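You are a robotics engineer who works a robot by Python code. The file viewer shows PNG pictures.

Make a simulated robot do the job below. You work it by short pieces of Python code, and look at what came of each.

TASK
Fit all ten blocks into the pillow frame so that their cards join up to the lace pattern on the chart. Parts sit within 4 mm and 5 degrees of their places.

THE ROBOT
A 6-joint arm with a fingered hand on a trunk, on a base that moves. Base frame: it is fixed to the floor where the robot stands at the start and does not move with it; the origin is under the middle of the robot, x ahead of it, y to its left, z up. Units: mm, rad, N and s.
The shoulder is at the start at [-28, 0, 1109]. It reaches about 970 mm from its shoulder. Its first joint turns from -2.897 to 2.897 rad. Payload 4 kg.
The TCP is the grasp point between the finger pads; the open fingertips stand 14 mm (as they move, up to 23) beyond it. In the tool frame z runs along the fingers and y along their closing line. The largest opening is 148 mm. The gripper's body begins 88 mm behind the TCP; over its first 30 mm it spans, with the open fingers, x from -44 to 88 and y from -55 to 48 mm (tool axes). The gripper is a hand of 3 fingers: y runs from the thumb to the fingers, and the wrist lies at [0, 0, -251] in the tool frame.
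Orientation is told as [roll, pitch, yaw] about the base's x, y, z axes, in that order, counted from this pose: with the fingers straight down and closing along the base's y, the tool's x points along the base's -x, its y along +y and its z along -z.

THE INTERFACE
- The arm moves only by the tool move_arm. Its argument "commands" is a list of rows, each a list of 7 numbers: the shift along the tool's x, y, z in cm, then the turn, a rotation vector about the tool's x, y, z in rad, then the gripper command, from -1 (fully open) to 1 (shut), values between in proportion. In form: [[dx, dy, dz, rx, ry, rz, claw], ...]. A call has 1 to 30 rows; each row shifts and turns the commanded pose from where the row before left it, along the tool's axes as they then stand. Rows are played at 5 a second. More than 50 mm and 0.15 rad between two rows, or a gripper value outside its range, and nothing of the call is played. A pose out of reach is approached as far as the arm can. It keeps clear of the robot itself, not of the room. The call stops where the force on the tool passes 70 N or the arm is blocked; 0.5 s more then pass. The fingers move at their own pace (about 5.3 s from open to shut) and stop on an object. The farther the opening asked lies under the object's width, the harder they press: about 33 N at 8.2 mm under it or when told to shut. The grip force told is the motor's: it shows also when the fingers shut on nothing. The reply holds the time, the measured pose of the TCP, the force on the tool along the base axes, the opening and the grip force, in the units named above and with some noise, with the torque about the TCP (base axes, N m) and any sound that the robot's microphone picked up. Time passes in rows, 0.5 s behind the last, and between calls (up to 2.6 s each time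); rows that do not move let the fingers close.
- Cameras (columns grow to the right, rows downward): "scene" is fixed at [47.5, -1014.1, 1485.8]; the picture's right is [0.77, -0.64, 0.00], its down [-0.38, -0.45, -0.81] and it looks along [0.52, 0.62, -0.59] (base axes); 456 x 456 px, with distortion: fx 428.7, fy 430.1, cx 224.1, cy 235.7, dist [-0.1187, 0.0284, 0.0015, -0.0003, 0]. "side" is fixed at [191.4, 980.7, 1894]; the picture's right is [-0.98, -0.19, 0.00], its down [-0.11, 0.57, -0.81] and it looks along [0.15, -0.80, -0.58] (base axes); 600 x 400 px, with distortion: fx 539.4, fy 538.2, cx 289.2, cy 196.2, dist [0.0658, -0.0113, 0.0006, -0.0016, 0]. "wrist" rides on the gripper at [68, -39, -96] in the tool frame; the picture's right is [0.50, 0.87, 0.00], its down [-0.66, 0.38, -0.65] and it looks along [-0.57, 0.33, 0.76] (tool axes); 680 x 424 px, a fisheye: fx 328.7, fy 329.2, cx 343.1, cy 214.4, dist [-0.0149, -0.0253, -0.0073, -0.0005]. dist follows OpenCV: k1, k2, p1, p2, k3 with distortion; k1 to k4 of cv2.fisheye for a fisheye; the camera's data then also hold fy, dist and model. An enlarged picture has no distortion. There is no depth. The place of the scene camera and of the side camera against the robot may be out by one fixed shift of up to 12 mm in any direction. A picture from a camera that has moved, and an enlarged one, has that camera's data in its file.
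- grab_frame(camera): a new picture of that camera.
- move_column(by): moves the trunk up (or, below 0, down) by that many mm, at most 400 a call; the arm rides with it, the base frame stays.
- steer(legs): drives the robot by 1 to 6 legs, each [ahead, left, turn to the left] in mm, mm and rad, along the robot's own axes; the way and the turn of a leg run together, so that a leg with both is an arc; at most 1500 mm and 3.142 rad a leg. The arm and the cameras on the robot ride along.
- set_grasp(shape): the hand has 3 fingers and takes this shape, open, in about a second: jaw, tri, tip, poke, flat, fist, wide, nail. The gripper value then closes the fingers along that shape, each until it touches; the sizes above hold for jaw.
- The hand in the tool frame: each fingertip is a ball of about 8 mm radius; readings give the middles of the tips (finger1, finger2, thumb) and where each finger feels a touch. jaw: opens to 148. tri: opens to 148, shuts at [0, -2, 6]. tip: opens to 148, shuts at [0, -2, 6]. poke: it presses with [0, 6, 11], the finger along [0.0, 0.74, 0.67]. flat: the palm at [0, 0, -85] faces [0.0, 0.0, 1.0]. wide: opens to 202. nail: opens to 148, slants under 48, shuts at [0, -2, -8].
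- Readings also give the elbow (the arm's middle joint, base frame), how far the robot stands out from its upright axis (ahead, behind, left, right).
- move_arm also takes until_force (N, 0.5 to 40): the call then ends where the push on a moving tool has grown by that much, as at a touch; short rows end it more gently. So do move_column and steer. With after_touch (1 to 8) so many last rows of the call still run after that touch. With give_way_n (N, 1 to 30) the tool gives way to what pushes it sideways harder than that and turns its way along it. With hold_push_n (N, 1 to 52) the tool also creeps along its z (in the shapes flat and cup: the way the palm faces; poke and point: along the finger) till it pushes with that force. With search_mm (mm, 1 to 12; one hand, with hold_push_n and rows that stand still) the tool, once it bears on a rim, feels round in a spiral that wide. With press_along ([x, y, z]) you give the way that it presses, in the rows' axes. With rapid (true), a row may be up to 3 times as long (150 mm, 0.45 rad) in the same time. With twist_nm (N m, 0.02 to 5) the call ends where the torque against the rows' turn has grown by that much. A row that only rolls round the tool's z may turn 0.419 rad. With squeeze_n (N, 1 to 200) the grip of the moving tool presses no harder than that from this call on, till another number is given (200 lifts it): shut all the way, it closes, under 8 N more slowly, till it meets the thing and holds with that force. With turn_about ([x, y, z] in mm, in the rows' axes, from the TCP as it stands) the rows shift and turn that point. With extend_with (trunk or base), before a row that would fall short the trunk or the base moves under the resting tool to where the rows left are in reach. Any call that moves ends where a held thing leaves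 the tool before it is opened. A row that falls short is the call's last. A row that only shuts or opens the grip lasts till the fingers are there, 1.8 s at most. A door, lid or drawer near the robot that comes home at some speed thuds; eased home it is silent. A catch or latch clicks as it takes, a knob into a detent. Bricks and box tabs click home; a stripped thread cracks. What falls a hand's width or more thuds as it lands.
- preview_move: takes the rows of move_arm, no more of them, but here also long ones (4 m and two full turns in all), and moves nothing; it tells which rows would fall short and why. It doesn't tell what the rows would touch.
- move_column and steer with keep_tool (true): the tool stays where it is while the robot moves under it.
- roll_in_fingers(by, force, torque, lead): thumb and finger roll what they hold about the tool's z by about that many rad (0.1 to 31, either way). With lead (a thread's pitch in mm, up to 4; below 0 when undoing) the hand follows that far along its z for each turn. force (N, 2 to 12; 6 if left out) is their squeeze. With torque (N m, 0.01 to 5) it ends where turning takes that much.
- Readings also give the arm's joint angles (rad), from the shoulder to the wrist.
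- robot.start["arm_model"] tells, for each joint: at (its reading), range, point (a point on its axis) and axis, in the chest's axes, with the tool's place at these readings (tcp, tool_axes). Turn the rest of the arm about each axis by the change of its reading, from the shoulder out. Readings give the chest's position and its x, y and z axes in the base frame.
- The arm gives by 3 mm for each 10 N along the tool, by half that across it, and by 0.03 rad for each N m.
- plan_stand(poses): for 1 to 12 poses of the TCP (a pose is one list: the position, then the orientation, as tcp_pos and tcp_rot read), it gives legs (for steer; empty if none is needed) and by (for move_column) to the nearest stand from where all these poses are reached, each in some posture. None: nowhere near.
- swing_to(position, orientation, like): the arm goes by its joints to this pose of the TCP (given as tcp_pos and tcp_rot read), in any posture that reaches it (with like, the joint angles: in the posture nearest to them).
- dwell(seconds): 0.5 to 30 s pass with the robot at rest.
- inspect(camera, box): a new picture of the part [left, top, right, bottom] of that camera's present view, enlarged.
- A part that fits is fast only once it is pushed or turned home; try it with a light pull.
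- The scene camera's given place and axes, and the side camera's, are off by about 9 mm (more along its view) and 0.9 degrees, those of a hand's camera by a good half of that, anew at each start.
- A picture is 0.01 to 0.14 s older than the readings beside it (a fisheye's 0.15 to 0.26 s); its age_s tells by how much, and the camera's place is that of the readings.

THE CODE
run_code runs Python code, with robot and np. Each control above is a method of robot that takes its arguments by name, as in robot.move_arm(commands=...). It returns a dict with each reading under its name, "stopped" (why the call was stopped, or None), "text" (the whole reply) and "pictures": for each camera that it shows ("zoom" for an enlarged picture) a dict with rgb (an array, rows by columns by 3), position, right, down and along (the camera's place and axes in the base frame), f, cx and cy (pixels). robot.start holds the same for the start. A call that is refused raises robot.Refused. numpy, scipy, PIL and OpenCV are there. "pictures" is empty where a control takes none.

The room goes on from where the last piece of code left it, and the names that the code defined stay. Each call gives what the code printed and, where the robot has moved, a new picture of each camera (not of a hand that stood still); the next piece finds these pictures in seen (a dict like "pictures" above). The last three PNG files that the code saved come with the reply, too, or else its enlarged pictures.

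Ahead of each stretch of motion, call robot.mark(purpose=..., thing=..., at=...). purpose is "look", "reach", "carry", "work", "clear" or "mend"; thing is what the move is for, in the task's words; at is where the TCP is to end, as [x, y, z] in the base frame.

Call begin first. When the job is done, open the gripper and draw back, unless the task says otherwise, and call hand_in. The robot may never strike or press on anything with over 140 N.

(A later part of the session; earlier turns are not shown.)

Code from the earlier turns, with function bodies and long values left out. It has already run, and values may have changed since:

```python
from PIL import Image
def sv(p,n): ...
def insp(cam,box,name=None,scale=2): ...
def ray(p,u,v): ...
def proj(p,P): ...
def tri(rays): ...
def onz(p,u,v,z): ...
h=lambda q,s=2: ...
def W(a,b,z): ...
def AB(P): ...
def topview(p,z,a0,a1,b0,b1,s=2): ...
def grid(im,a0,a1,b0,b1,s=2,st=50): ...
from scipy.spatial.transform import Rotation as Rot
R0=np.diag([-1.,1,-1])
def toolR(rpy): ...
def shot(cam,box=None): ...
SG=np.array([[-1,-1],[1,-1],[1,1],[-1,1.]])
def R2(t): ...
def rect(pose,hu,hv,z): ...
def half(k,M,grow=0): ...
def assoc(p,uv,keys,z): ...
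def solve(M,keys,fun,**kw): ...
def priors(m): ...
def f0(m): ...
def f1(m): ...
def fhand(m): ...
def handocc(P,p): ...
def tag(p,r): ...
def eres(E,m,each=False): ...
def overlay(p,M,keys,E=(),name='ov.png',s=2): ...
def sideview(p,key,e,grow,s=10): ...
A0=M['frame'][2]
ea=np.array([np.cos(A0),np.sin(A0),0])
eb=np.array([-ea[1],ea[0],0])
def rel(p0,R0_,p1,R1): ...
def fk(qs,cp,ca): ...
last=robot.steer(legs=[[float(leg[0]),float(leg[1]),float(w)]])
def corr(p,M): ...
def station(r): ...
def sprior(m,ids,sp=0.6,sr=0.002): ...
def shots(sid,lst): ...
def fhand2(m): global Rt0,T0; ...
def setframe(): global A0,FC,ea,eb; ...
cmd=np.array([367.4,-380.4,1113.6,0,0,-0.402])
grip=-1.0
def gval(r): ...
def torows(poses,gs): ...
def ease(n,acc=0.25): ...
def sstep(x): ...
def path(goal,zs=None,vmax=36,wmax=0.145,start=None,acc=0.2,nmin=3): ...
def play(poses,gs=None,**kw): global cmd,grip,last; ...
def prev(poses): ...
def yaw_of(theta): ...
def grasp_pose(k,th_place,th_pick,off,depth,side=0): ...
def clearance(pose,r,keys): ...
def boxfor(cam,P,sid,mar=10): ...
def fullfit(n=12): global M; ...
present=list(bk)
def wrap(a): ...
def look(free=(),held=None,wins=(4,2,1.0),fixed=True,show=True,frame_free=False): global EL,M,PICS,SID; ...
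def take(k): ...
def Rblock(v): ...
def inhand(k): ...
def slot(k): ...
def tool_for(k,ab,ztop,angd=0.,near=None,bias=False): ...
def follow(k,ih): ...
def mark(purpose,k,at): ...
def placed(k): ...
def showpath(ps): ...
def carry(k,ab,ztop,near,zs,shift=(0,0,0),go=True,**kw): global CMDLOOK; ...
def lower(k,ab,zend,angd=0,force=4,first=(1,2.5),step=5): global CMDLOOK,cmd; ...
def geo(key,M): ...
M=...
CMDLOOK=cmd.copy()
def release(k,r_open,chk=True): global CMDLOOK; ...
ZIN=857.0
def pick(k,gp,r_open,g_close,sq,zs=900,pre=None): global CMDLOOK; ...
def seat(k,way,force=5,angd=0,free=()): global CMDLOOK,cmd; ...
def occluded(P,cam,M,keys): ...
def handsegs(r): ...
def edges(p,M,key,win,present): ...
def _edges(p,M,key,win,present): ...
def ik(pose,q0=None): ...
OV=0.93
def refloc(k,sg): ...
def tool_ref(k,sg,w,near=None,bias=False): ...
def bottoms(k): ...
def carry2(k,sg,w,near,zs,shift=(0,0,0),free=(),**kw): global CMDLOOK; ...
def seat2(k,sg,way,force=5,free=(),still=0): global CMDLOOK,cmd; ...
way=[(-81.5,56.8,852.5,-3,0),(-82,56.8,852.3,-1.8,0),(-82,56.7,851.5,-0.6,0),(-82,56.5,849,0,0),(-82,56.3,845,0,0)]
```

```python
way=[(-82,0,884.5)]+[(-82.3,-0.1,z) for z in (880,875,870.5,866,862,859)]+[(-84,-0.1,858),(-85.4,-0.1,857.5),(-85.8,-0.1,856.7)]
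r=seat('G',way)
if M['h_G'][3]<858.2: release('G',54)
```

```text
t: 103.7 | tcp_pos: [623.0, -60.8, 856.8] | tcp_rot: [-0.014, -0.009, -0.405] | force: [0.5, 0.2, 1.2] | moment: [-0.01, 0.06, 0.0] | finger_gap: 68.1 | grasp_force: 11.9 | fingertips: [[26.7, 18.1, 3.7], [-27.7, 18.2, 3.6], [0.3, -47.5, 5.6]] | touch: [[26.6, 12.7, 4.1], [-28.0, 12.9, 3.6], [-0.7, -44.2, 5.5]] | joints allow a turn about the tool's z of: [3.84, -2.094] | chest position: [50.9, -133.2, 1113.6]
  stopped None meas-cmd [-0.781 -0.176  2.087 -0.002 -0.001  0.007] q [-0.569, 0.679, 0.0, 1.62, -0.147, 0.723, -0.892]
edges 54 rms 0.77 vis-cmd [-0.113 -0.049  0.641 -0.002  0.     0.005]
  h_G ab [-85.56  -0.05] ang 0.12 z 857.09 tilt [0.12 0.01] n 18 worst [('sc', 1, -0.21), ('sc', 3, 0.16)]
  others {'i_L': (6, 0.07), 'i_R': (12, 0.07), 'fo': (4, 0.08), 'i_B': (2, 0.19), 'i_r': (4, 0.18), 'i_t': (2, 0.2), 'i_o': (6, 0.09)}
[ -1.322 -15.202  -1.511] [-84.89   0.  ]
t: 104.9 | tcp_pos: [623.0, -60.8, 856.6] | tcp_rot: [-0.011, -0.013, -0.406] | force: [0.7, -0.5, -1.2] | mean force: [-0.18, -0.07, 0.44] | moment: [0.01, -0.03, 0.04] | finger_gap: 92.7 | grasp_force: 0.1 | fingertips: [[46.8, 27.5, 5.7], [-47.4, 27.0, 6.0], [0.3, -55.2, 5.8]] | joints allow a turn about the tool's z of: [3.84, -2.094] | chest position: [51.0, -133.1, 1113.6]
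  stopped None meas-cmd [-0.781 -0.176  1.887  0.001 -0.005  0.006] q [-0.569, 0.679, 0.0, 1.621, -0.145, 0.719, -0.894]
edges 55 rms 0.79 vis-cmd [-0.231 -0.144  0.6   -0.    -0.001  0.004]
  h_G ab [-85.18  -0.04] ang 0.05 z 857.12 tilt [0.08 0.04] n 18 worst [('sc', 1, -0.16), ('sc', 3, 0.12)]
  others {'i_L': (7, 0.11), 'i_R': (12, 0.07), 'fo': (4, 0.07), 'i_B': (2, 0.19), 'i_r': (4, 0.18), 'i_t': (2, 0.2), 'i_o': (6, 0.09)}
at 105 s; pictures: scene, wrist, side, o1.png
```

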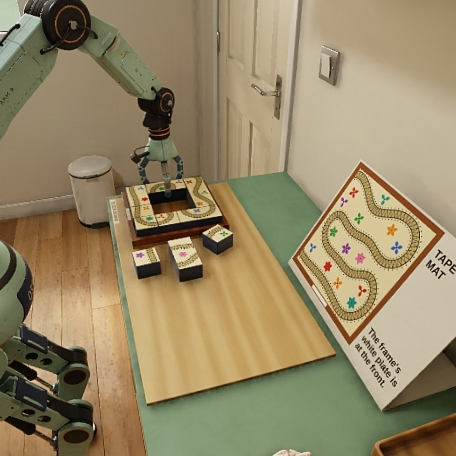

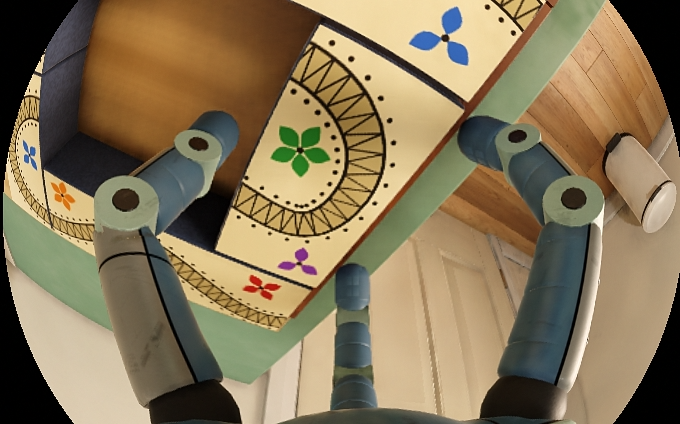

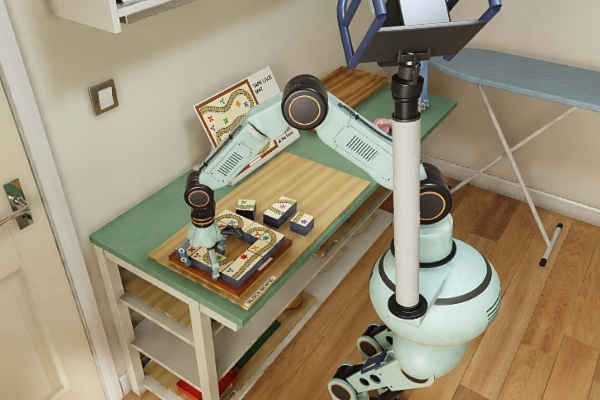

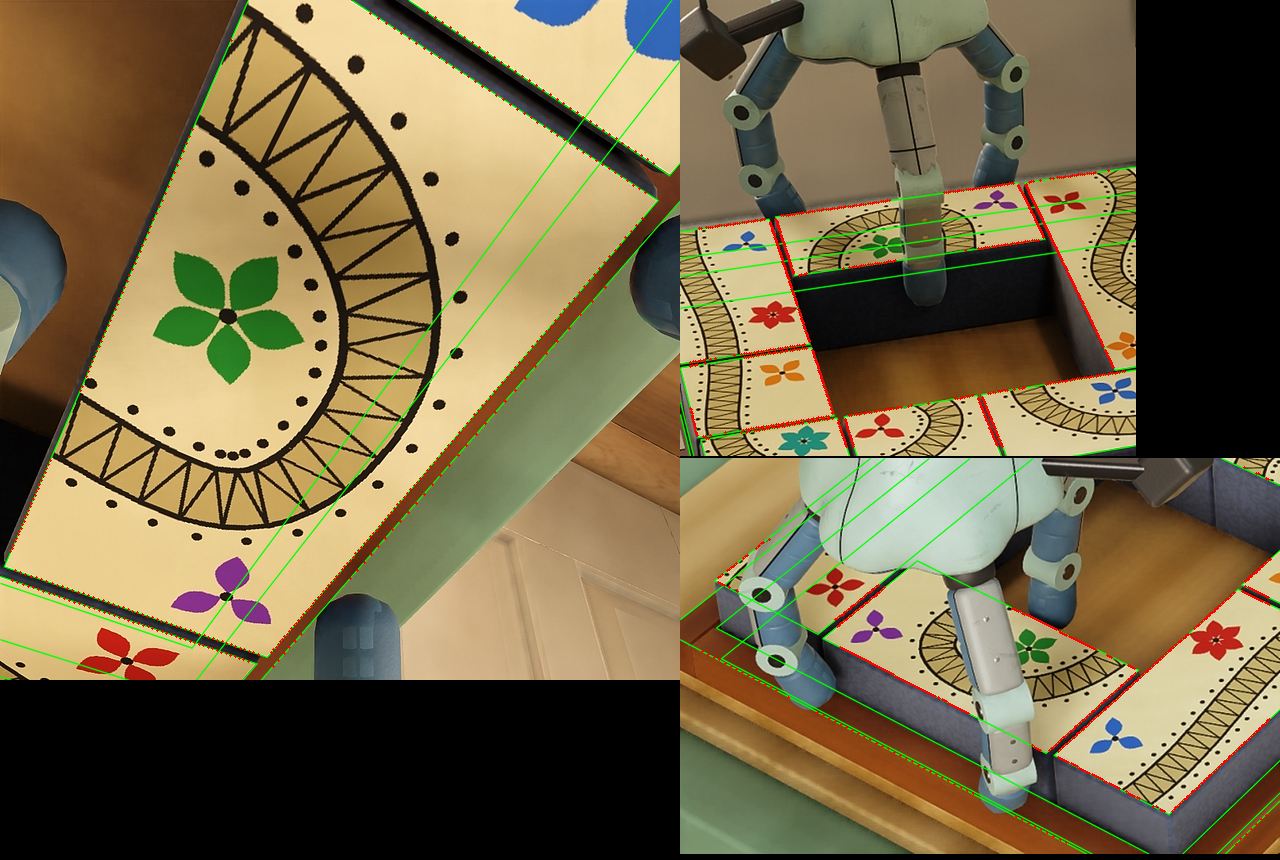

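```python
gp=grasp_pose('P',-180,-88,13.5,6.5);gp[:2]-=[1.0,0.4];print(gp,clearance(gp,56,present))
pick('P',gp,56,1.0,10)
bottoms('P')
```

```text
[ 495.45  -360.404  848.627    0.       0.      -1.937] [[(5.0, 'b_P'), (16.3, 'b_g')], [(5.0, 'b_P'), (66.7, 'b_g')], [(7.6, 'b_P'), (10.3, 'b_p')]]
17 rows: every row is in reach
t: 108.7 | tcp_pos: [496.3, -360.9, 850.4] | tcp_rot: [-0.004, 0.004, -1.936] | force: [-0.1, 1.1, -0.1] | moment: [0.02, 0.0, 0.01] | finger_gap: 95.2 | grasp_force: 0.1 | fingertips: [[47.6, 28.0, 6.6], [-48.1, 28.4, 6.1], [-0.8, -56.4, 5.9]] | joints allow a turn about the tool's z of: [3.142, -2.793] | chest position: [51.0, -133.0, 1113.6]
  stopped None meas-cmd [ 0.85  -0.496  1.773 -0.004  0.004  0.001] q [0.075, 0.525, 0.0, 1.937, 0.026, 0.536, -0.136]
edges 46 rms 0.84 vis-cmd [ 1.535  0.547  1.841 -0.005  0.003  0.002]
  b_P ab [225.03 -14.98] ang 92.04  n 18 worst [('si', 2, -0.1), ('wr', 3, -0.08)]
  others {'b_p': (8, 0.06), 'b_g': (7, 0.1), 'i_B': (3, 0.09), 'i_r': (5, 0.14), 'i_t': (4, 0.12), 'fo': (1, 0.01)}
[[(6.1, 'b_P'), (14.8, 'b_g')], [(6.3, 'b_P'), (65.0, 'b_g')], [(6.4, 'b_P'), (11.6, 'b_p')]]
t: 110.8 | tcp_pos: [496.3, -361.0, 850.5] | tcp_rot: [-0.002, 0.004, -1.934] | force: [-0.2, 0.4, -0.7] | mean force: [0.01, 0.35, 0.06] | moment: [-0.02, -0.01, -0.03] | finger_gap: 67.2 | grasp_force: 9.9 | fingertips: [[25.7, 20.3, 3.6], [-28.3, 19.5, 4.0], [0.5, -47.0, 5.8]] | touch: [[25.4, 13.5, 3.5], [-28.1, 13.3, 4.1], [0.9, -42.4, 5.7]] | joints allow a turn about the tool's z of: [3.142, -2.793] | chest position: [51.0, -133.1, 1113.6]
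  stopped None meas-cmd [ 0.85  -0.596  1.873 -0.002  0.004  0.003] q [0.075, 0.525, 0.0, 1.937, 0.026, 0.536, -0.136]
edges 46 rms 0.7 vis-cmd [ 1.523  0.448  0.323 -0.004  0.002  0.003]
  h_P ab [225.32 -14.38] ang 92.64 z 849.43 tilt [-0.04 -0.24] n 18 worst [('si', 2, -0.2), ('si', 1, 0.11)]
  others {'b_p': (8, 0.05), 'b_g': (8, 0.09), 'i_B': (3, 0.09), 'i_r': (4, 0.13), 'i_t': (4, 0.12), 'fo': (1, 0.03)}
(array([ -0.566, -13.374,  -0.437]), array([[ 0.009,  1.   ,  0.002],
       [ 1.   , -0.009, -0.008],
       [-0.008,  0.002, -1.   ]]))
SW [282.8 -39.6 809.3] SE [280.2  16.4 809.5] NE [167.8  11.2 809.6] NW [170.3 -44.8 809.4] tilt a,b [0.23 0.05]
tips [[197.8, 18.3, 845.3], [251.8, 19.5, 844.8], [225.5, -48.0, 843.3]]
at 111 s; pictures: scene, wrist, side, o1.png
```

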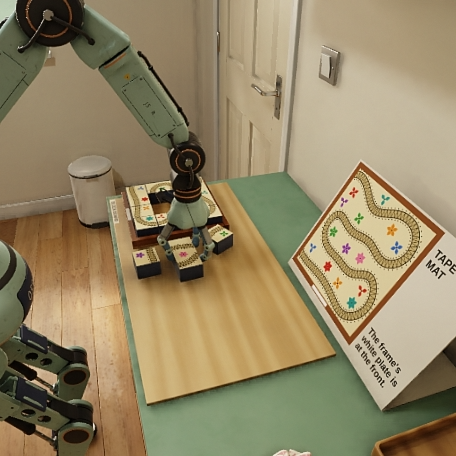

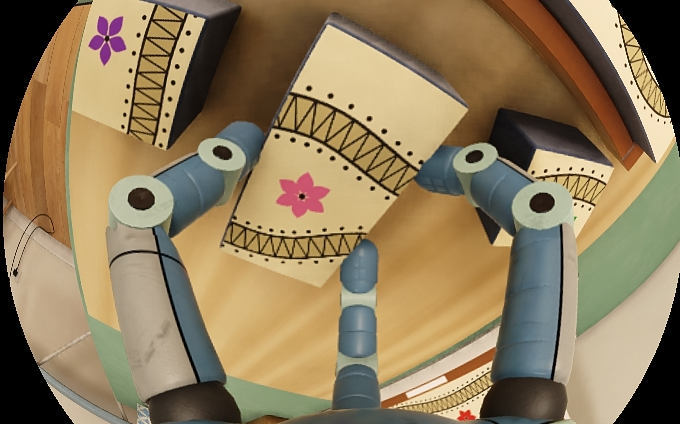

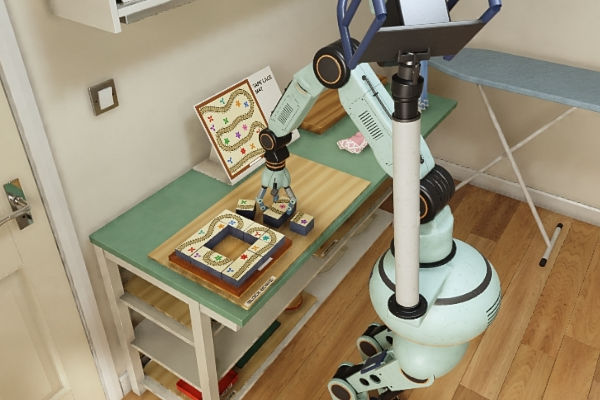

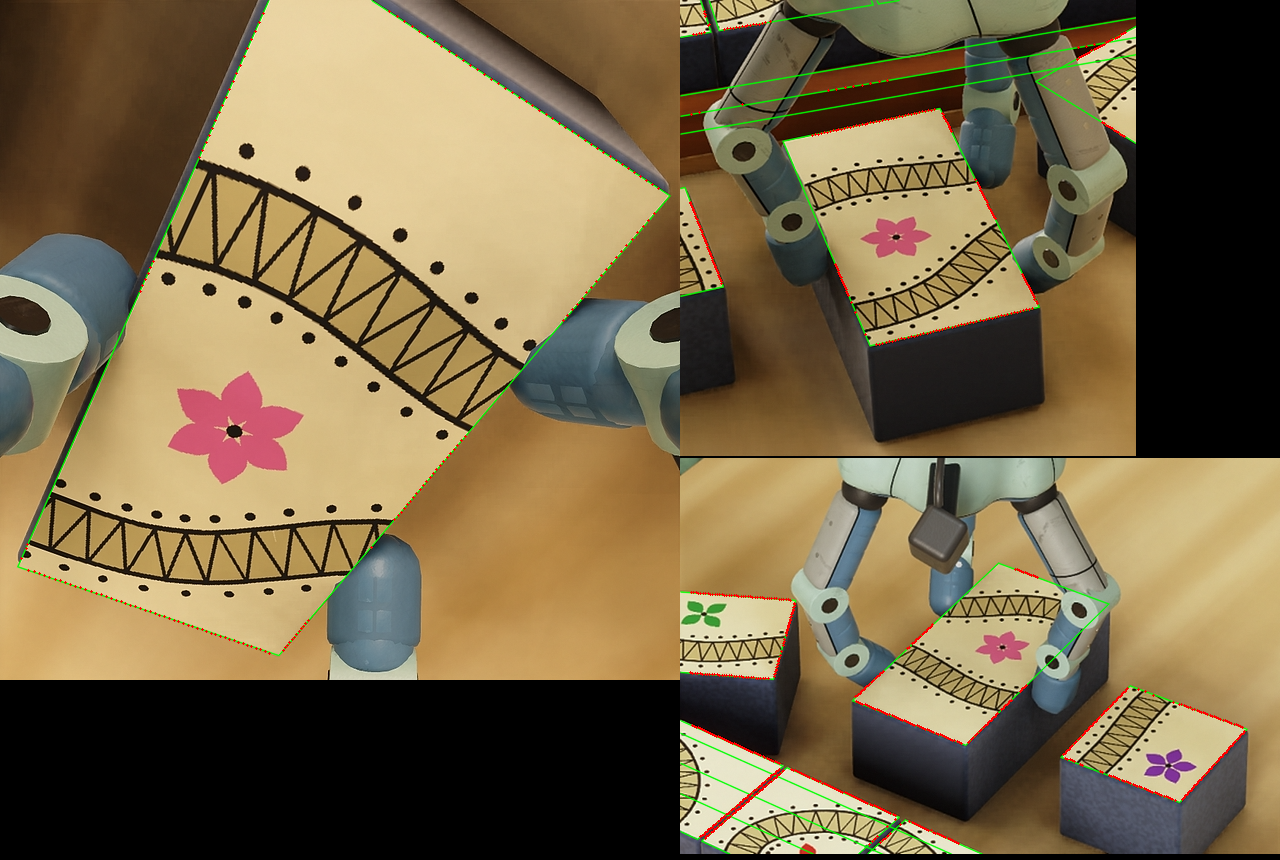

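```python
carry2('P',(0,-1),(25,-53,864,3.7,0),-180,926,shift=(0,-1.5,0),vmax=36,wmax=0.14,acc=0.25)
```

```text
20 rows: every row is in reach
t: 114.9 | tcp_pos: [572.4, -191.0, 908.0] | tcp_rot: [-0.008, 0.066, 2.736] | force: [0.3, 0.3, 0.1] | moment: [-0.02, 0.0, 0.01] | finger_gap: 68.3 | grasp_force: 9.8 | fingertips: [[26.5, 16.8, 4.8], [-29.1, 18.0, 4.7], [0.3, -49.0, 6.4]] | touch: [[26.1, 12.0, 4.7], [-28.6, 11.8, 5.6], [0.3, -43.8, 5.9]] | joints allow a turn about the tool's z of: [1.047, -4.887] | chest position: [51.1, -133.1, 1113.6]
  stopped None meas-cmd [ 1.995  0.739  0.974  0.    -0.     0.004] q [-0.323, 0.428, 0.0, 1.901, -0.105, 0.611, 1.976]
edges 79 rms 1.15 vis-cmd [2.127 1.057 2.446 0.    0.004 0.003]
  h_P ab [23.61  1.8 ] ang 0.18 z 908.98 tilt [-2.46 -3.56] n 17 worst [('sc', 1, 1.43), ('wr', 0, 0.56)]
  others {'i_B': (10, 0.06), 'i_L': (11, 0.04), 'i_r': (9, 0.06), 'i_t': (6, 0.04), 'i_R': (5, 0.04), 'i_G': (8, 0.09), 'b_g': (5, 0.05), 'fo': (2, 0.09), 'i_o': (6, 0.06)}
[ -0.753 -15.292   0.574]
SW [ -3.6 -51.5 864.5] SE [ 52.4 -51.3 865.4] NE [ 52.   61.  873.7] NW [ -4.   60.8 872.8] tilt a,b [ 4.24 -0.88]
tips [[55.8, 29.1, 906.4], [56.7, -26.4, 902.6], [-10.1, 3.4, 903.5]]
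at 115 s; pictures: scene, wrist, side, o1.png
```

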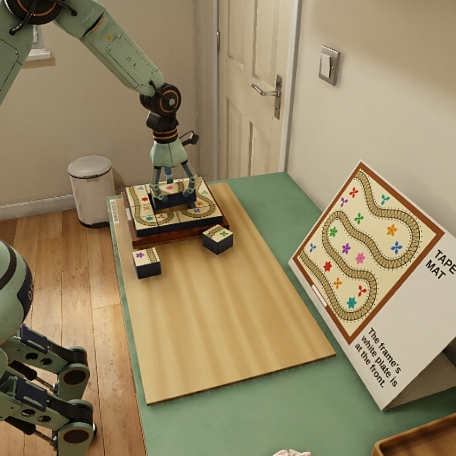

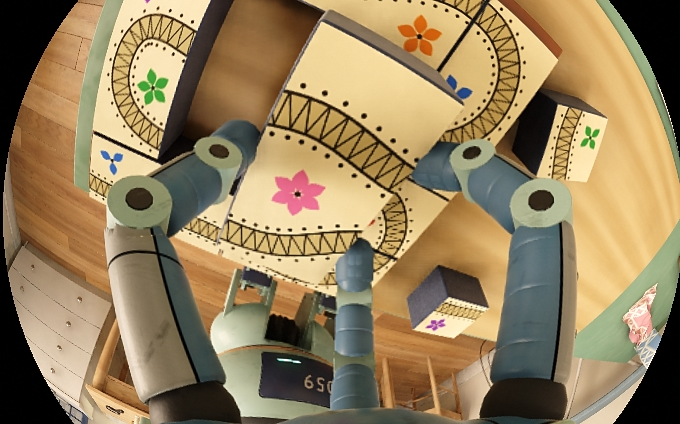

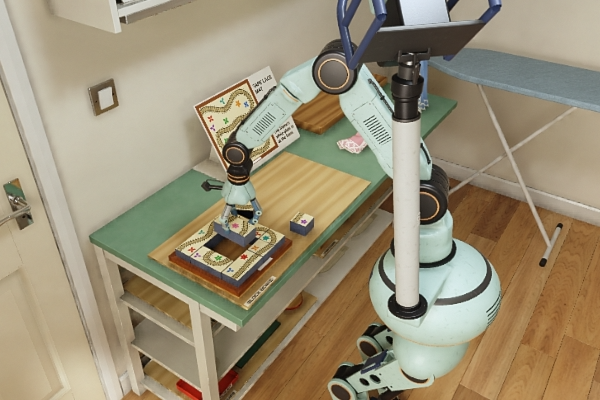

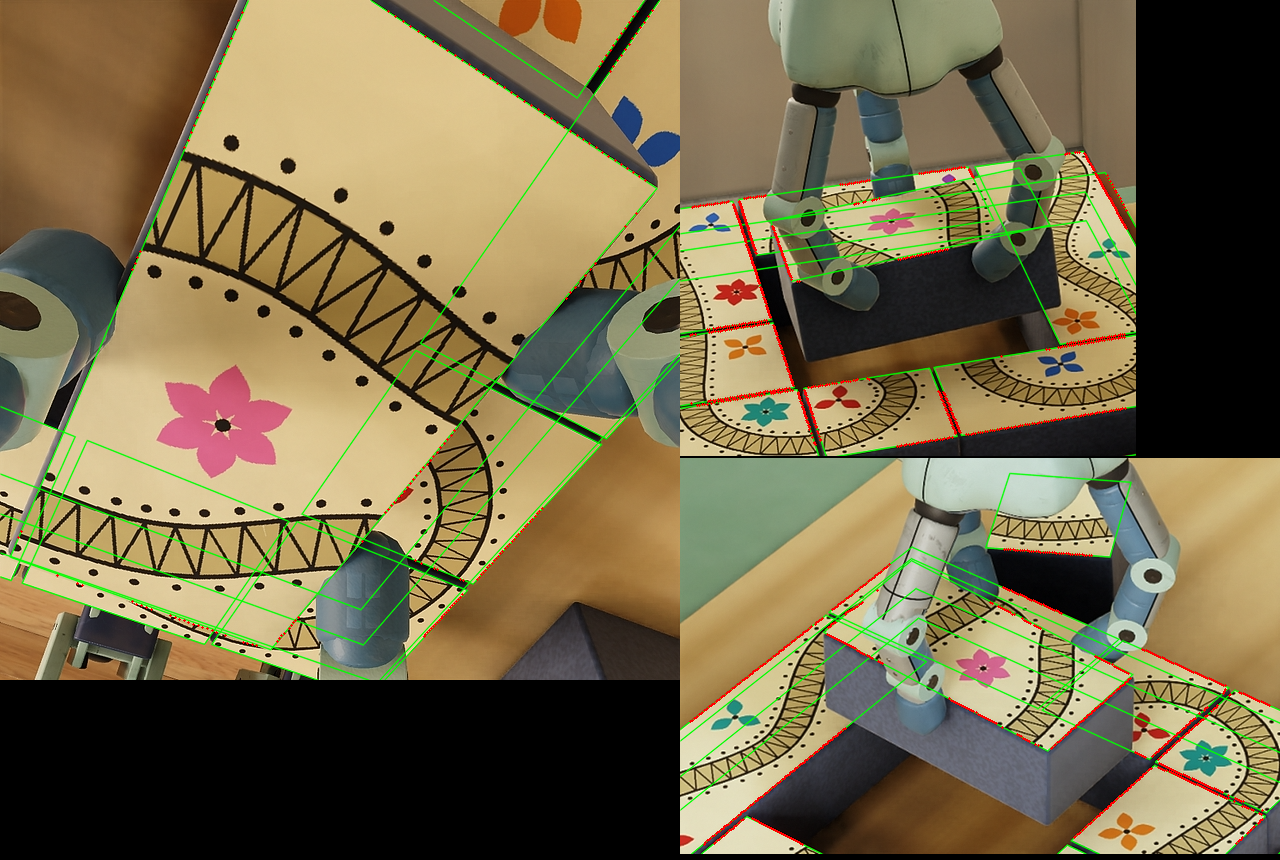

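```python
_look=look
def look(free=(),held=None,**kw):
    global M,EL
    _look(free=free,held=held,**kw)
    if not held: return
    sk='s_%d'%SID;keys=present+[held];M['dl']=np.zeros(3);m0=dict(M)
    def mw(m):
        w=dict(m);v=m[held].copy();v[[0,1,3]]+=m['dl'];w[held]=v;return w
    for it in range(2):
        Ew=[x for x in EL if x[0]['cam']=='wrist' and x[1]!=held]+[x for p in PICS if p['cam']=='wrist' for x in edges(p,mw(M),held,1.0 if it==0 else 0.5,keys)]
        Ef=[x for x in EL if x[0]['cam']!='wrist' and x[1]!=held]+[x for p in PICS if p['cam']!='wrist' for x in edges(p,M,held,2.0 if it==0 else 0.8,keys)]
        M,s=solve(M,[sk,held,'dl'],lambda m:np.r_[eres(Ew,mw(m)),eres(Ef,m),sprior(m,[SID],1.2,0.005),m['dl']/[0.5,0.5,1.0]],loss='cauchy',max_nfev=30)
    v=M[sk].copy();v[:3]-=M['dl'];M[sk]=v;dl=M.pop('dl');v=M[held];d=M[sk]-cmd;d[5]=wrap(d[5])
    print('  >>',held,'ab',AB(v).round(2),'ang %.2f z %.2f'%(np.degrees(wrap(v[2]-A0)),v[3]),'lag',dl.round(2),'rms',np.sqrt(np.mean(s.fun**2)).round(2),'vis-cmd',d)
look(held='h_P',show=False);CMDLOOK=cmd.copy();print(inhand('P')[0]);bottoms('P')
```

```text
edges 78 rms 1.63 vis-cmd [ 2.127  1.043  2.449 -0.     0.004  0.003]
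  h_P ab [23.6   1.81] ang 0.21 z 909.01 tilt [-2.57 -3.59] n 17 worst [('sc', 1, 1.38), ('wr', 3, 1.08)]
  others {'i_B': (9, 0.13), 'i_L': (11, 0.04), 'i_r': (9, 0.08), 'i_t': (6, 0.04), 'i_R': (5, 0.07), 'i_G': (8, 0.07), 'b_g': (5, 0.05), 'fo': (2, 0.06), 'i_o': (6, 0.07)}
  >> h_P ab [23.76  1.84] ang 0.18 z 908.46 lag [0.18 0.17 1.15] rms 0.7 vis-cmd [2.013 0.861 1.35  0.    0.003 0.003]
[ -0.637 -15.377  -0.003]
SW [ -3.8 -51.5 864.3] SE [ 52.2 -51.3 864.7] NE [ 51.8  61.  872.9] NW [ -4.1  60.8 872.5] tilt a,b [ 4.17 -0.41]
tips [[56.1, 29.1, 905.3], [56.9, -26.4, 901.5], [-9.9, 3.4, 902.4]]
at 115 s; pictures: 440_zoom.png, 441_zoom.png, 442_zoom.png
```

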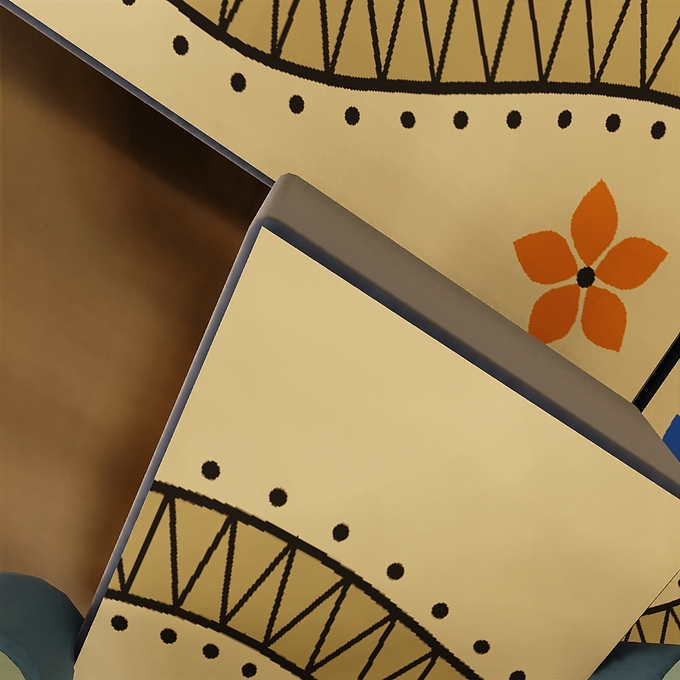

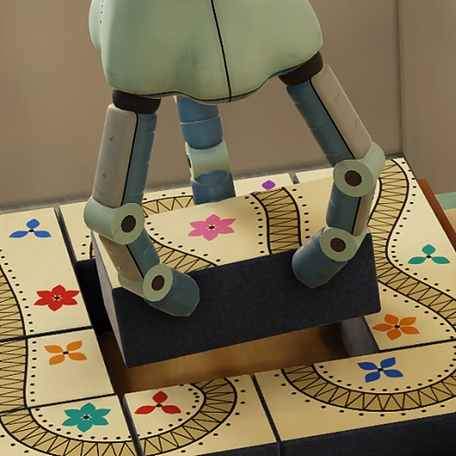

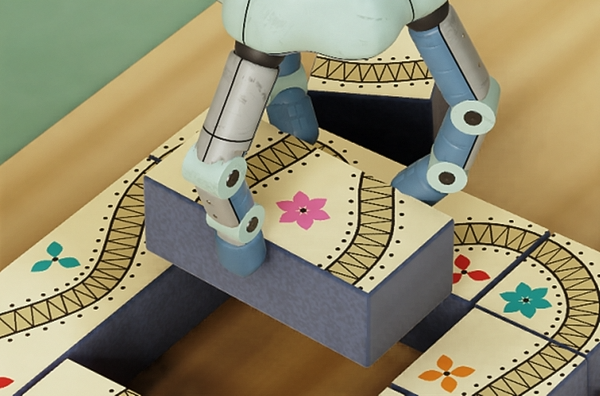

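```python
way=[(24.5,-52,860.5,4.1,0),(25,-52.5,856.5,4.1,0),(25,-54,854.7,4.1,0),(25,-55.5,854.6,4.1,0),(25,-56.3,854.6,4.1,0)]
r=seat2('P',(0,-1),way,still=1)
```

```text
t: 116.3 | tcp_pos: [566.4, -189.0, 898.0] | tcp_rot: [-0.017, 0.068, 2.728] | force: [-0.1, 0.3, -1.0] | moment: [-0.06, 0.0, 0.02] | finger_gap: 67.8 | grasp_force: 10.2 | fingertips: [[27.2, 18.3, 5.3], [-29.1, 18.0, 4.7], [0.3, -49.0, 6.4]] | touch: [[26.8, 12.1, 4.9], [-29.8, 12.2, 5.4], [-0.4, -44.2, 5.9]] | joints allow a turn about the tool's z of: [1.047, -4.887] | chest position: [51.1, -133.1, 1113.6]
  stopped None meas-cmd [ 0.989  1.973  1.028 -0.001  0.003 -0.   ] q [-0.319, 0.435, 0.0, 1.929, -0.098, 0.569, 1.977]
edges 81 rms 1.03 vis-cmd [ 1.955  0.373 -0.009 -0.003  0.006 -0.002]
  h_P ab [25.33 -2.75] ang 0.06 z 897.78 tilt [-1.2  -4.24] n 17 worst [('wr', 3, 0.48), ('si', 2, 0.41)]
  others {'i_r': (8, 0.02), 'i_t': (9, 0.07), 'i_o': (6, 0.05), 'i_L': (10, 0.12), 'i_R': (7, 0.03), 'i_G': (8, 0.06), 'b_g': (5, 0.05), 'i_B': (9, 0.09), 'fo': (2, 0.11)}
  >> h_P ab [25.46 -3.06] ang -0.41 z 897.68 lag [ 0.24 -0.14 -0.6 ] rms 0.55 vis-cmd [ 1.748  0.525  0.582 -0.002  0.006 -0.002]
[ -0.649 -15.329   0.109]
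SW [ -3.3 -56.4 854.3] SE [ 52.7 -56.8 853.8] NE [ 53.6  55.6 861.3] NW [ -2.4  56.  861.7] tilt a,b [3.79 0.42]
tips [[59.4, 24.7, 893.9], [58.3, -31.5, 890.5], [-8.3, -1.2, 892.1]]
at 116 s; pictures: scene, wrist, side, o1.png
```

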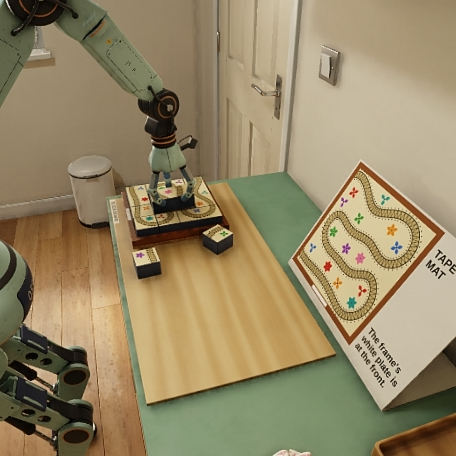

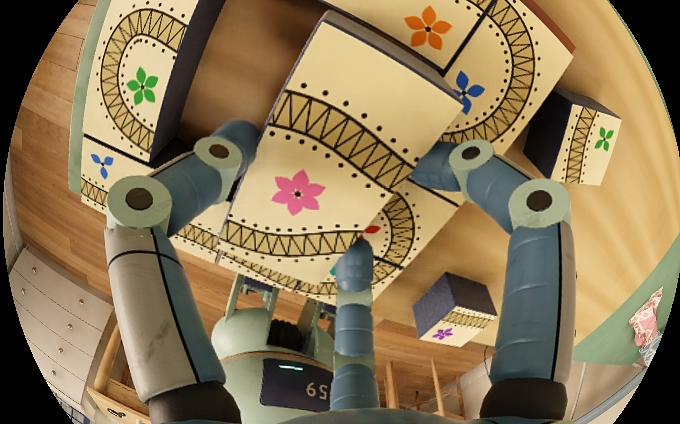

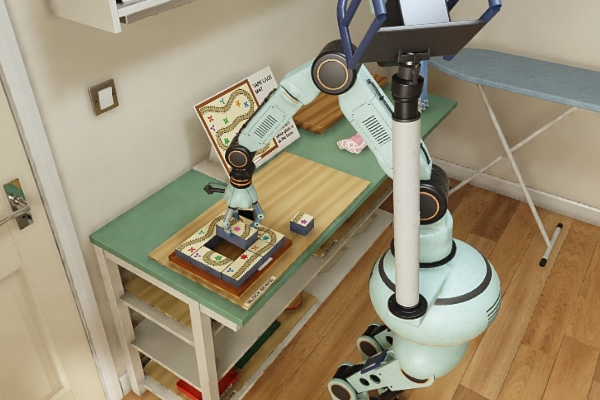

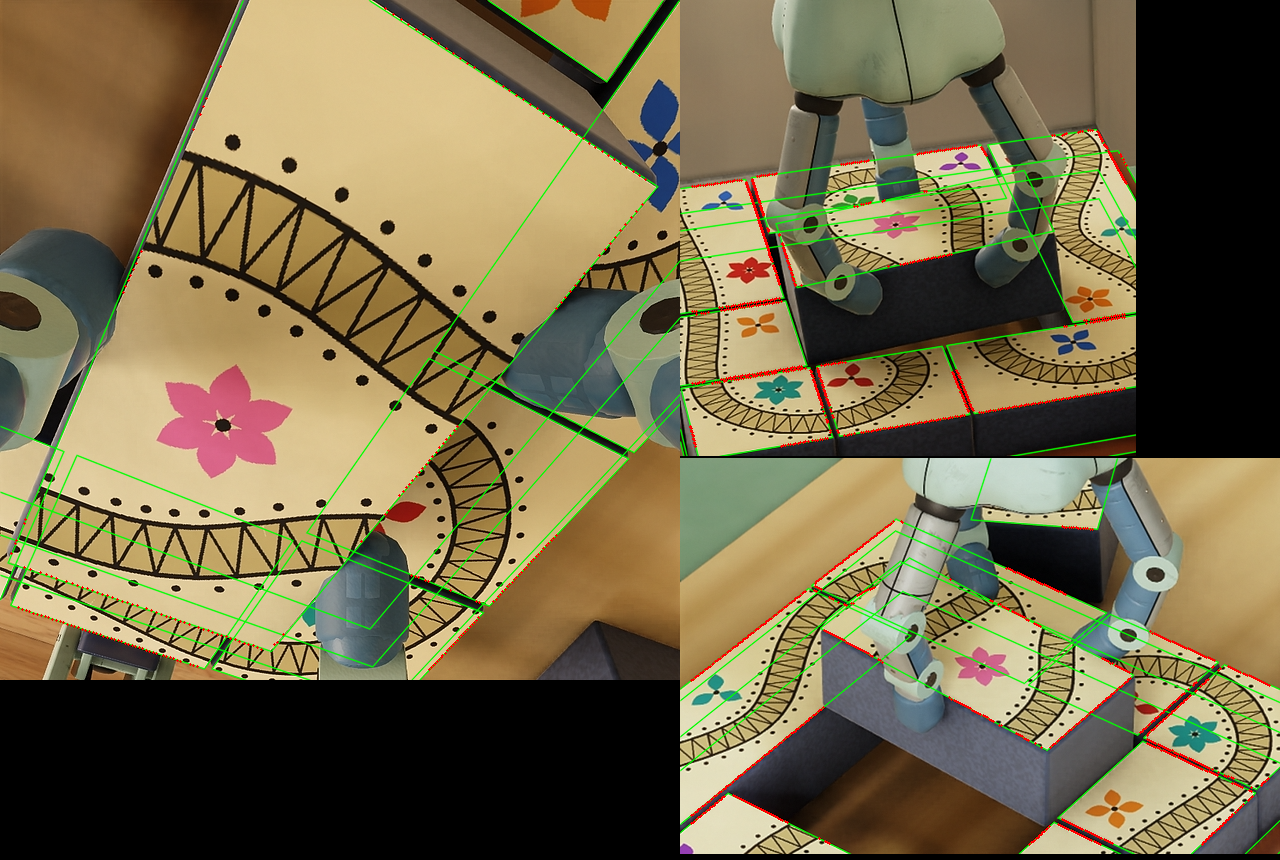

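```python
import io,contextlib,os
def look(free=(),held=None,show=True,**kw):
    global M,EL
    if not held: return _look(free=free,show=show,**kw)
    buf=io.StringIO()
    with contextlib.redirect_stdout(buf): _look(free=free,held=held,show=False,**kw)
    print('\n'.join(l for l in buf.getvalue().strip().split('\n')[1:]))
    sk='s_%d'%SID;keys=present+[held];M['dl']=np.zeros(3)
    def mw(m):
        w=dict(m);v=m[held].copy();v[[0,1,3]]+=m['dl'];w[held]=v;return w
    for it in range(3):
        Ew=[x for x in EL if x[0]['cam']=='wrist' and x[1]!=held]+[x for p in PICS if p['cam']=='wrist' for x in edges(p,mw(M),held,(1,0.5,0.3)[it],keys)]
        Ef=[x for x in EL if x[0]['cam']!='wrist' and x[1]!=held]+[x for p in PICS if p['cam']!='wrist' for x in edges(p,M,held,(2,0.8,0.5)[it],keys)]
        M,s=solve(M,[sk,held,'dl'],lambda m:np.r_[eres(Ew,mw(m)),eres(Ef,m),sprior(m,[SID],1.2,0.005),m['dl']/[0.3,0.3,1.0]],loss='cauchy',max_nfev=30)
    if show:
        ims=[]
        for j,m_ in ((0,mw(M)),(4,M),(5,M)):
            overlay(PICS[j],m_,keys,Ew+Ef,'/tmp/_a.png',1);ims.append(Image.open('/tmp/_a.png').copy())
        o=Image.new('RGB',(1280,860));o.paste(ims[0],(0,0));o.paste(ims[1],(680,0));o.paste(ims[2],(680,458));o.save('o1.png')
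    v=M[sk].copy();v[:3]-=M['dl'];M[sk]=v;dl=M.pop('dl');v=M[held];d=M[sk]-cmd;d[5]=wrap(d[5])
    print('  >>',held,'ab',AB(v).round(2),'ang %.2f z %.2f'%(np.degrees(wrap(v[2]-A0)),v[3]),'lag',dl.round(2),'rms',np.sqrt(np.mean(s.fun**2)).round(2),'vis-cmd',d)
look(held='h_P',wins=(0.8,0.5),show=False);CMDLOOK=cmd.copy();bottoms('P')
v=M['h_P'];nb=max(AB(v[[0,1,3]]+Rblock(v)@refloc('P',sg))[1] for sg in [(1,1),(-1,1)])
if nb<56.3:
    way=[(25,-56.4,853.6,2.9,0),(25,-56.2,853.2,1.7,0),(25,-56.0,852,0.6,0),(25,-55.8,849,0,0),(25,-55.6,845,0,0)]
    r=seat2('P',(0,-1),way,still=1)
```

```text
h_P ab [25.45 -2.87] ang -0.32 z 897.42 tilt [-0.8  -3.89] n 17 worst [('sc', 1, -0.74), ('sc', 3, 0.47)]
  others {'i_r': (8, 0.02), 'i_t': (8, 0.08), 'i_o': (7, 0.09), 'i_R': (7, 0.06), 'i_G': (8, 0.07), 'b_g': (5, 0.05), 'i_B': (9, 0.06), 'i_L': (7, 0.13), 'fo': (2, 0.03)}
  >> h_P ab [25.46 -3.04] ang -0.41 z 897.62 lag [ 0.14 -0.05 -0.57] rms 0.56 vis-cmd [ 1.762  0.52   0.535 -0.002  0.006 -0.002]
SW [ -3.2 -56.4 854.2] SE [ 52.8 -56.8 853.8] NE [ 53.6  55.6 861.2] NW [ -2.4  56.  861.6] tilt a,b [3.78 0.35]
tips [[59.4, 24.7, 893.8], [58.3, -31.5, 890.4], [-8.3, -1.2, 892.0]]
t: 117.9 | tcp_pos: [570.3, -191.3, 885.5] | tcp_rot: [-0.008, 0.002, 2.738] | force: [-0.2, 1.0, -0.8] | moment: [-0.01, 0.0, -0.01] | finger_gap: 67.8 | grasp_force: 9.9 | fingertips: [[27.2, 18.3, 5.3], [-29.1, 18.0, 4.7], [0.3, -49.0, 6.4]] | touch: [[26.3, 12.2, 4.8], [-29.2, 12.1, 4.9], [0.3, -44.2, 6.2]] | joints allow a turn about the tool's z of: [1.047, -4.887] | chest position: [51.0, -133.1, 1113.6]
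  stopped None meas-cmd [1.174 0.746 1.079 0.001 0.003 0.002] q [-0.309, 0.497, 0.0, 1.852, -0.059, 0.649, 1.927]
  h_P ab [24.42  1.16] ang 0.07 z 885.34 tilt [0.08 0.11] n 16 worst [('wr', 3, 0.97), ('si', 0, 0.27)]
  others {'i_r': (7, 0.04), 'i_t': (8, 0.05), 'i_o': (10, 0.05), 'i_L': (11, 0.04), 'i_R': (7, 0.1), 'i_G': (8, 0.09), 'b_g': (4, 0.06), 'i_B': (9, 0.07), 'fo': (3, 0.1)}
  >> h_P ab [24.42  1.14] ang 0.03 z 885.30 lag [ 0.05 -0.02  0.11] rms 0.58 vis-cmd [ 2.435  0.86   0.814 -0.002  0.002 -0.001]
[ -0.676 -15.329   0.097]
SW [ -3.6 -55.3 845.5] SE [ 52.4 -55.3 845.4] NE [ 52.3  57.3 845.1] NW [ -3.7  57.3 845.2] tilt a,b [-0.18  0.08]
tips [[58.2, 28.8, 879.8], [57.5, -27.5, 880.3], [-9.3, 2.3, 879.3]]
at 118 s; pictures: scene, wrist, side, _a.png, o1.png
```

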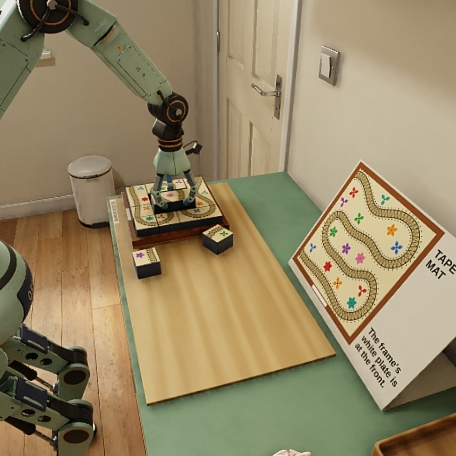

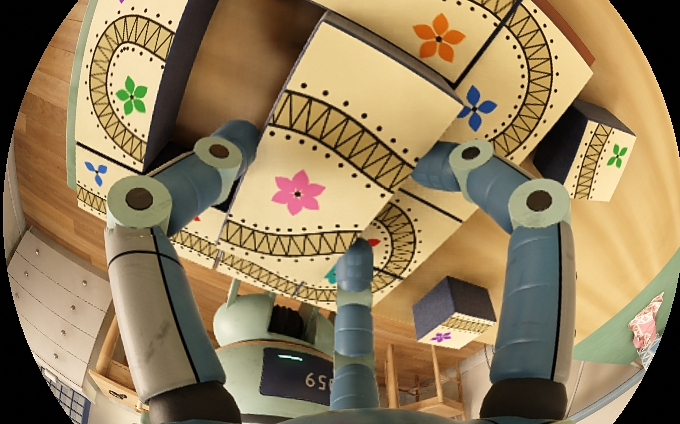

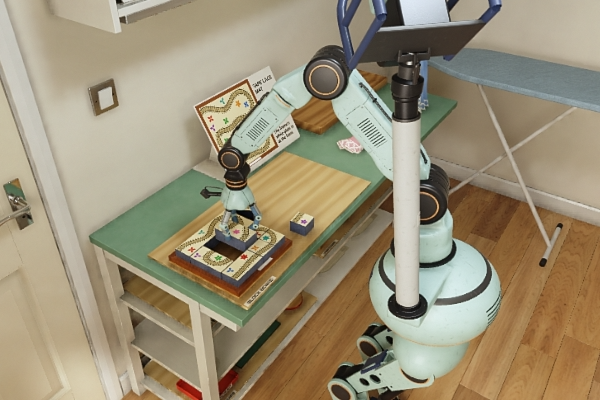

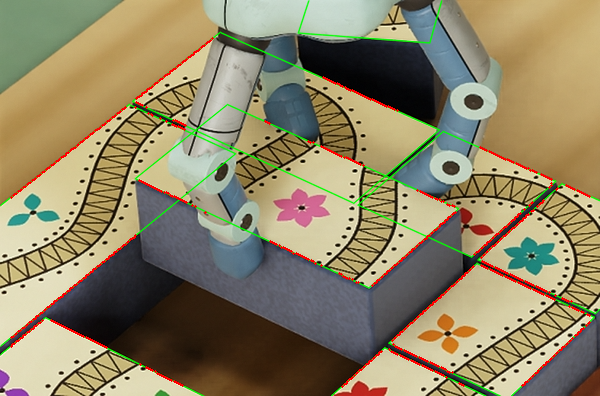

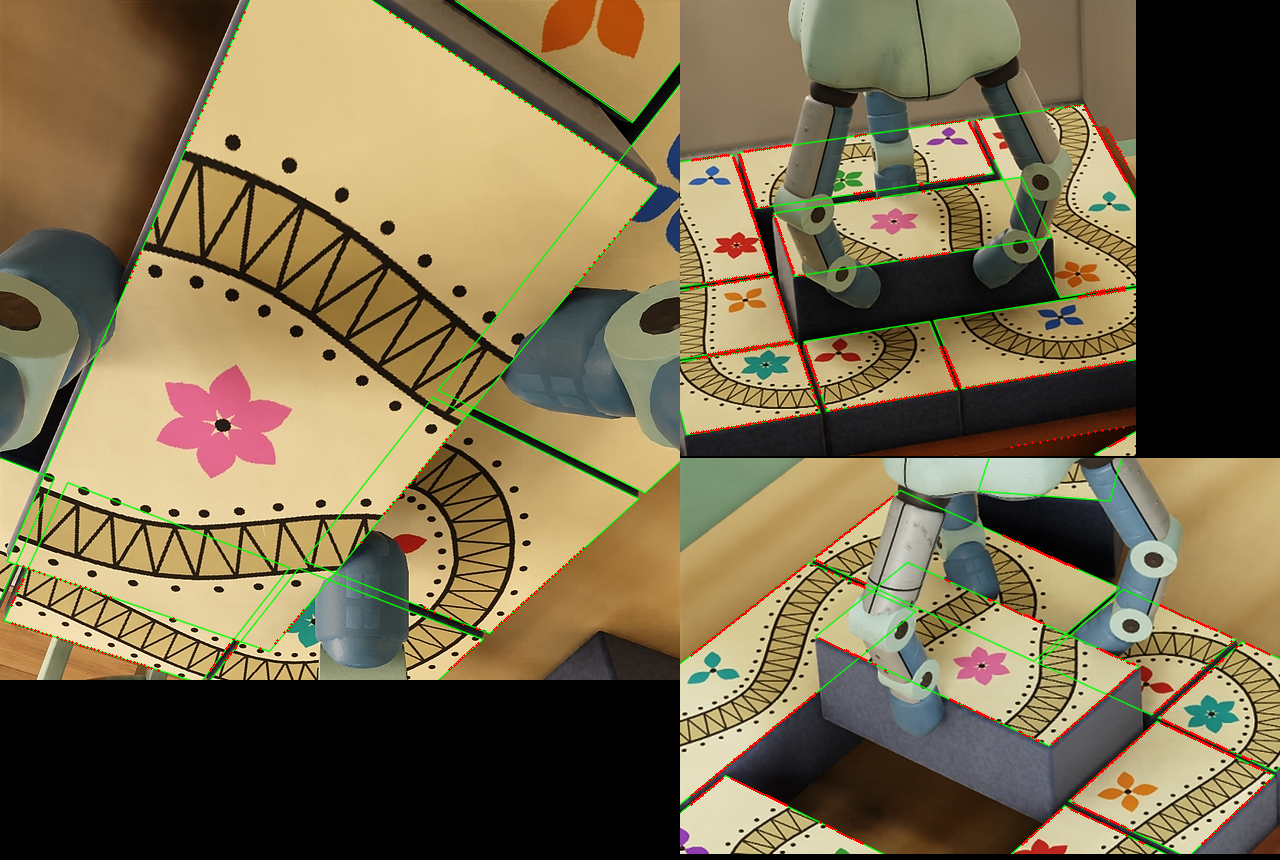

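```python
way=[(24.8,0.0,884),(25.5,0,880),(26.3,0,876),(27.6,0,873.2),(29.0,0,872)]
ih=inhand('P');r=seat('P',way+way[-1:]);bottoms('P')
```

```text
t: 119.3 | tcp_pos: [567.6, -194.5, 871.3] | tcp_rot: [-0.01, 0.002, 2.738] | force: [0.8, -0.6, -0.6] | moment: [-0.03, 0.01, 0.0] | finger_gap: 67.8 | grasp_force: 10.0 | fingertips: [[27.2, 18.3, 5.3], [-29.1, 18.0, 4.7], [0.3, -49.0, 6.4]] | touch: [[26.9, 12.6, 4.6], [-29.9, 12.6, 4.4], [0.1, -44.5, 5.2]] | joints allow a turn about the tool's z of: [1.047, -4.887] | chest position: [51.0, -133.1, 1113.6]
  stopped None meas-cmd [ 1.318  1.315  0.151 -0.003 -0.     0.003] q [-0.3, 0.518, 0.0, 1.864, -0.059, 0.616, 1.92]
  h_P ab [28.86 -0.32] ang 0.18 z 871.53 tilt [0.22 0.06] n 16 worst [('si', 1, 0.21), ('si', 3, -0.18)]
  others {'i_r': (7, 0.05), 'i_t': (8, 0.04), 'i_o': (8, 0.09), 'i_L': (9, 0.07), 'i_R': (6, 0.05), 'i_G': (8, 0.06), 'b_g': (4, 0.11), 'i_B': (10, 0.15), 'fo': (3, 0.13)}
  >> h_P ab [28.98 -0.42] ang 0.09 z 871.60 lag [ 0.16  0.13 -0.29] rms 0.78 vis-cmd [ 2.051  1.043  0.414 -0.003 -0.     0.   ]
[ -0.653 -15.331   0.121] [28.297  0.   ]
SW [  1.  -56.8 831.7] SE [ 57.  -56.7 831.7] NE [ 56.9  55.8 831.5] NW [  0.9  55.8 831.5] tilt a,b [-0.11  0.06]
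tips [[62.7, 27.3, 866.1], [62.1, -29.0, 866.6], [-4.7, 0.7, 865.7]]
at 119 s; pictures: scene, wrist, side, _a.png, o1.png
```

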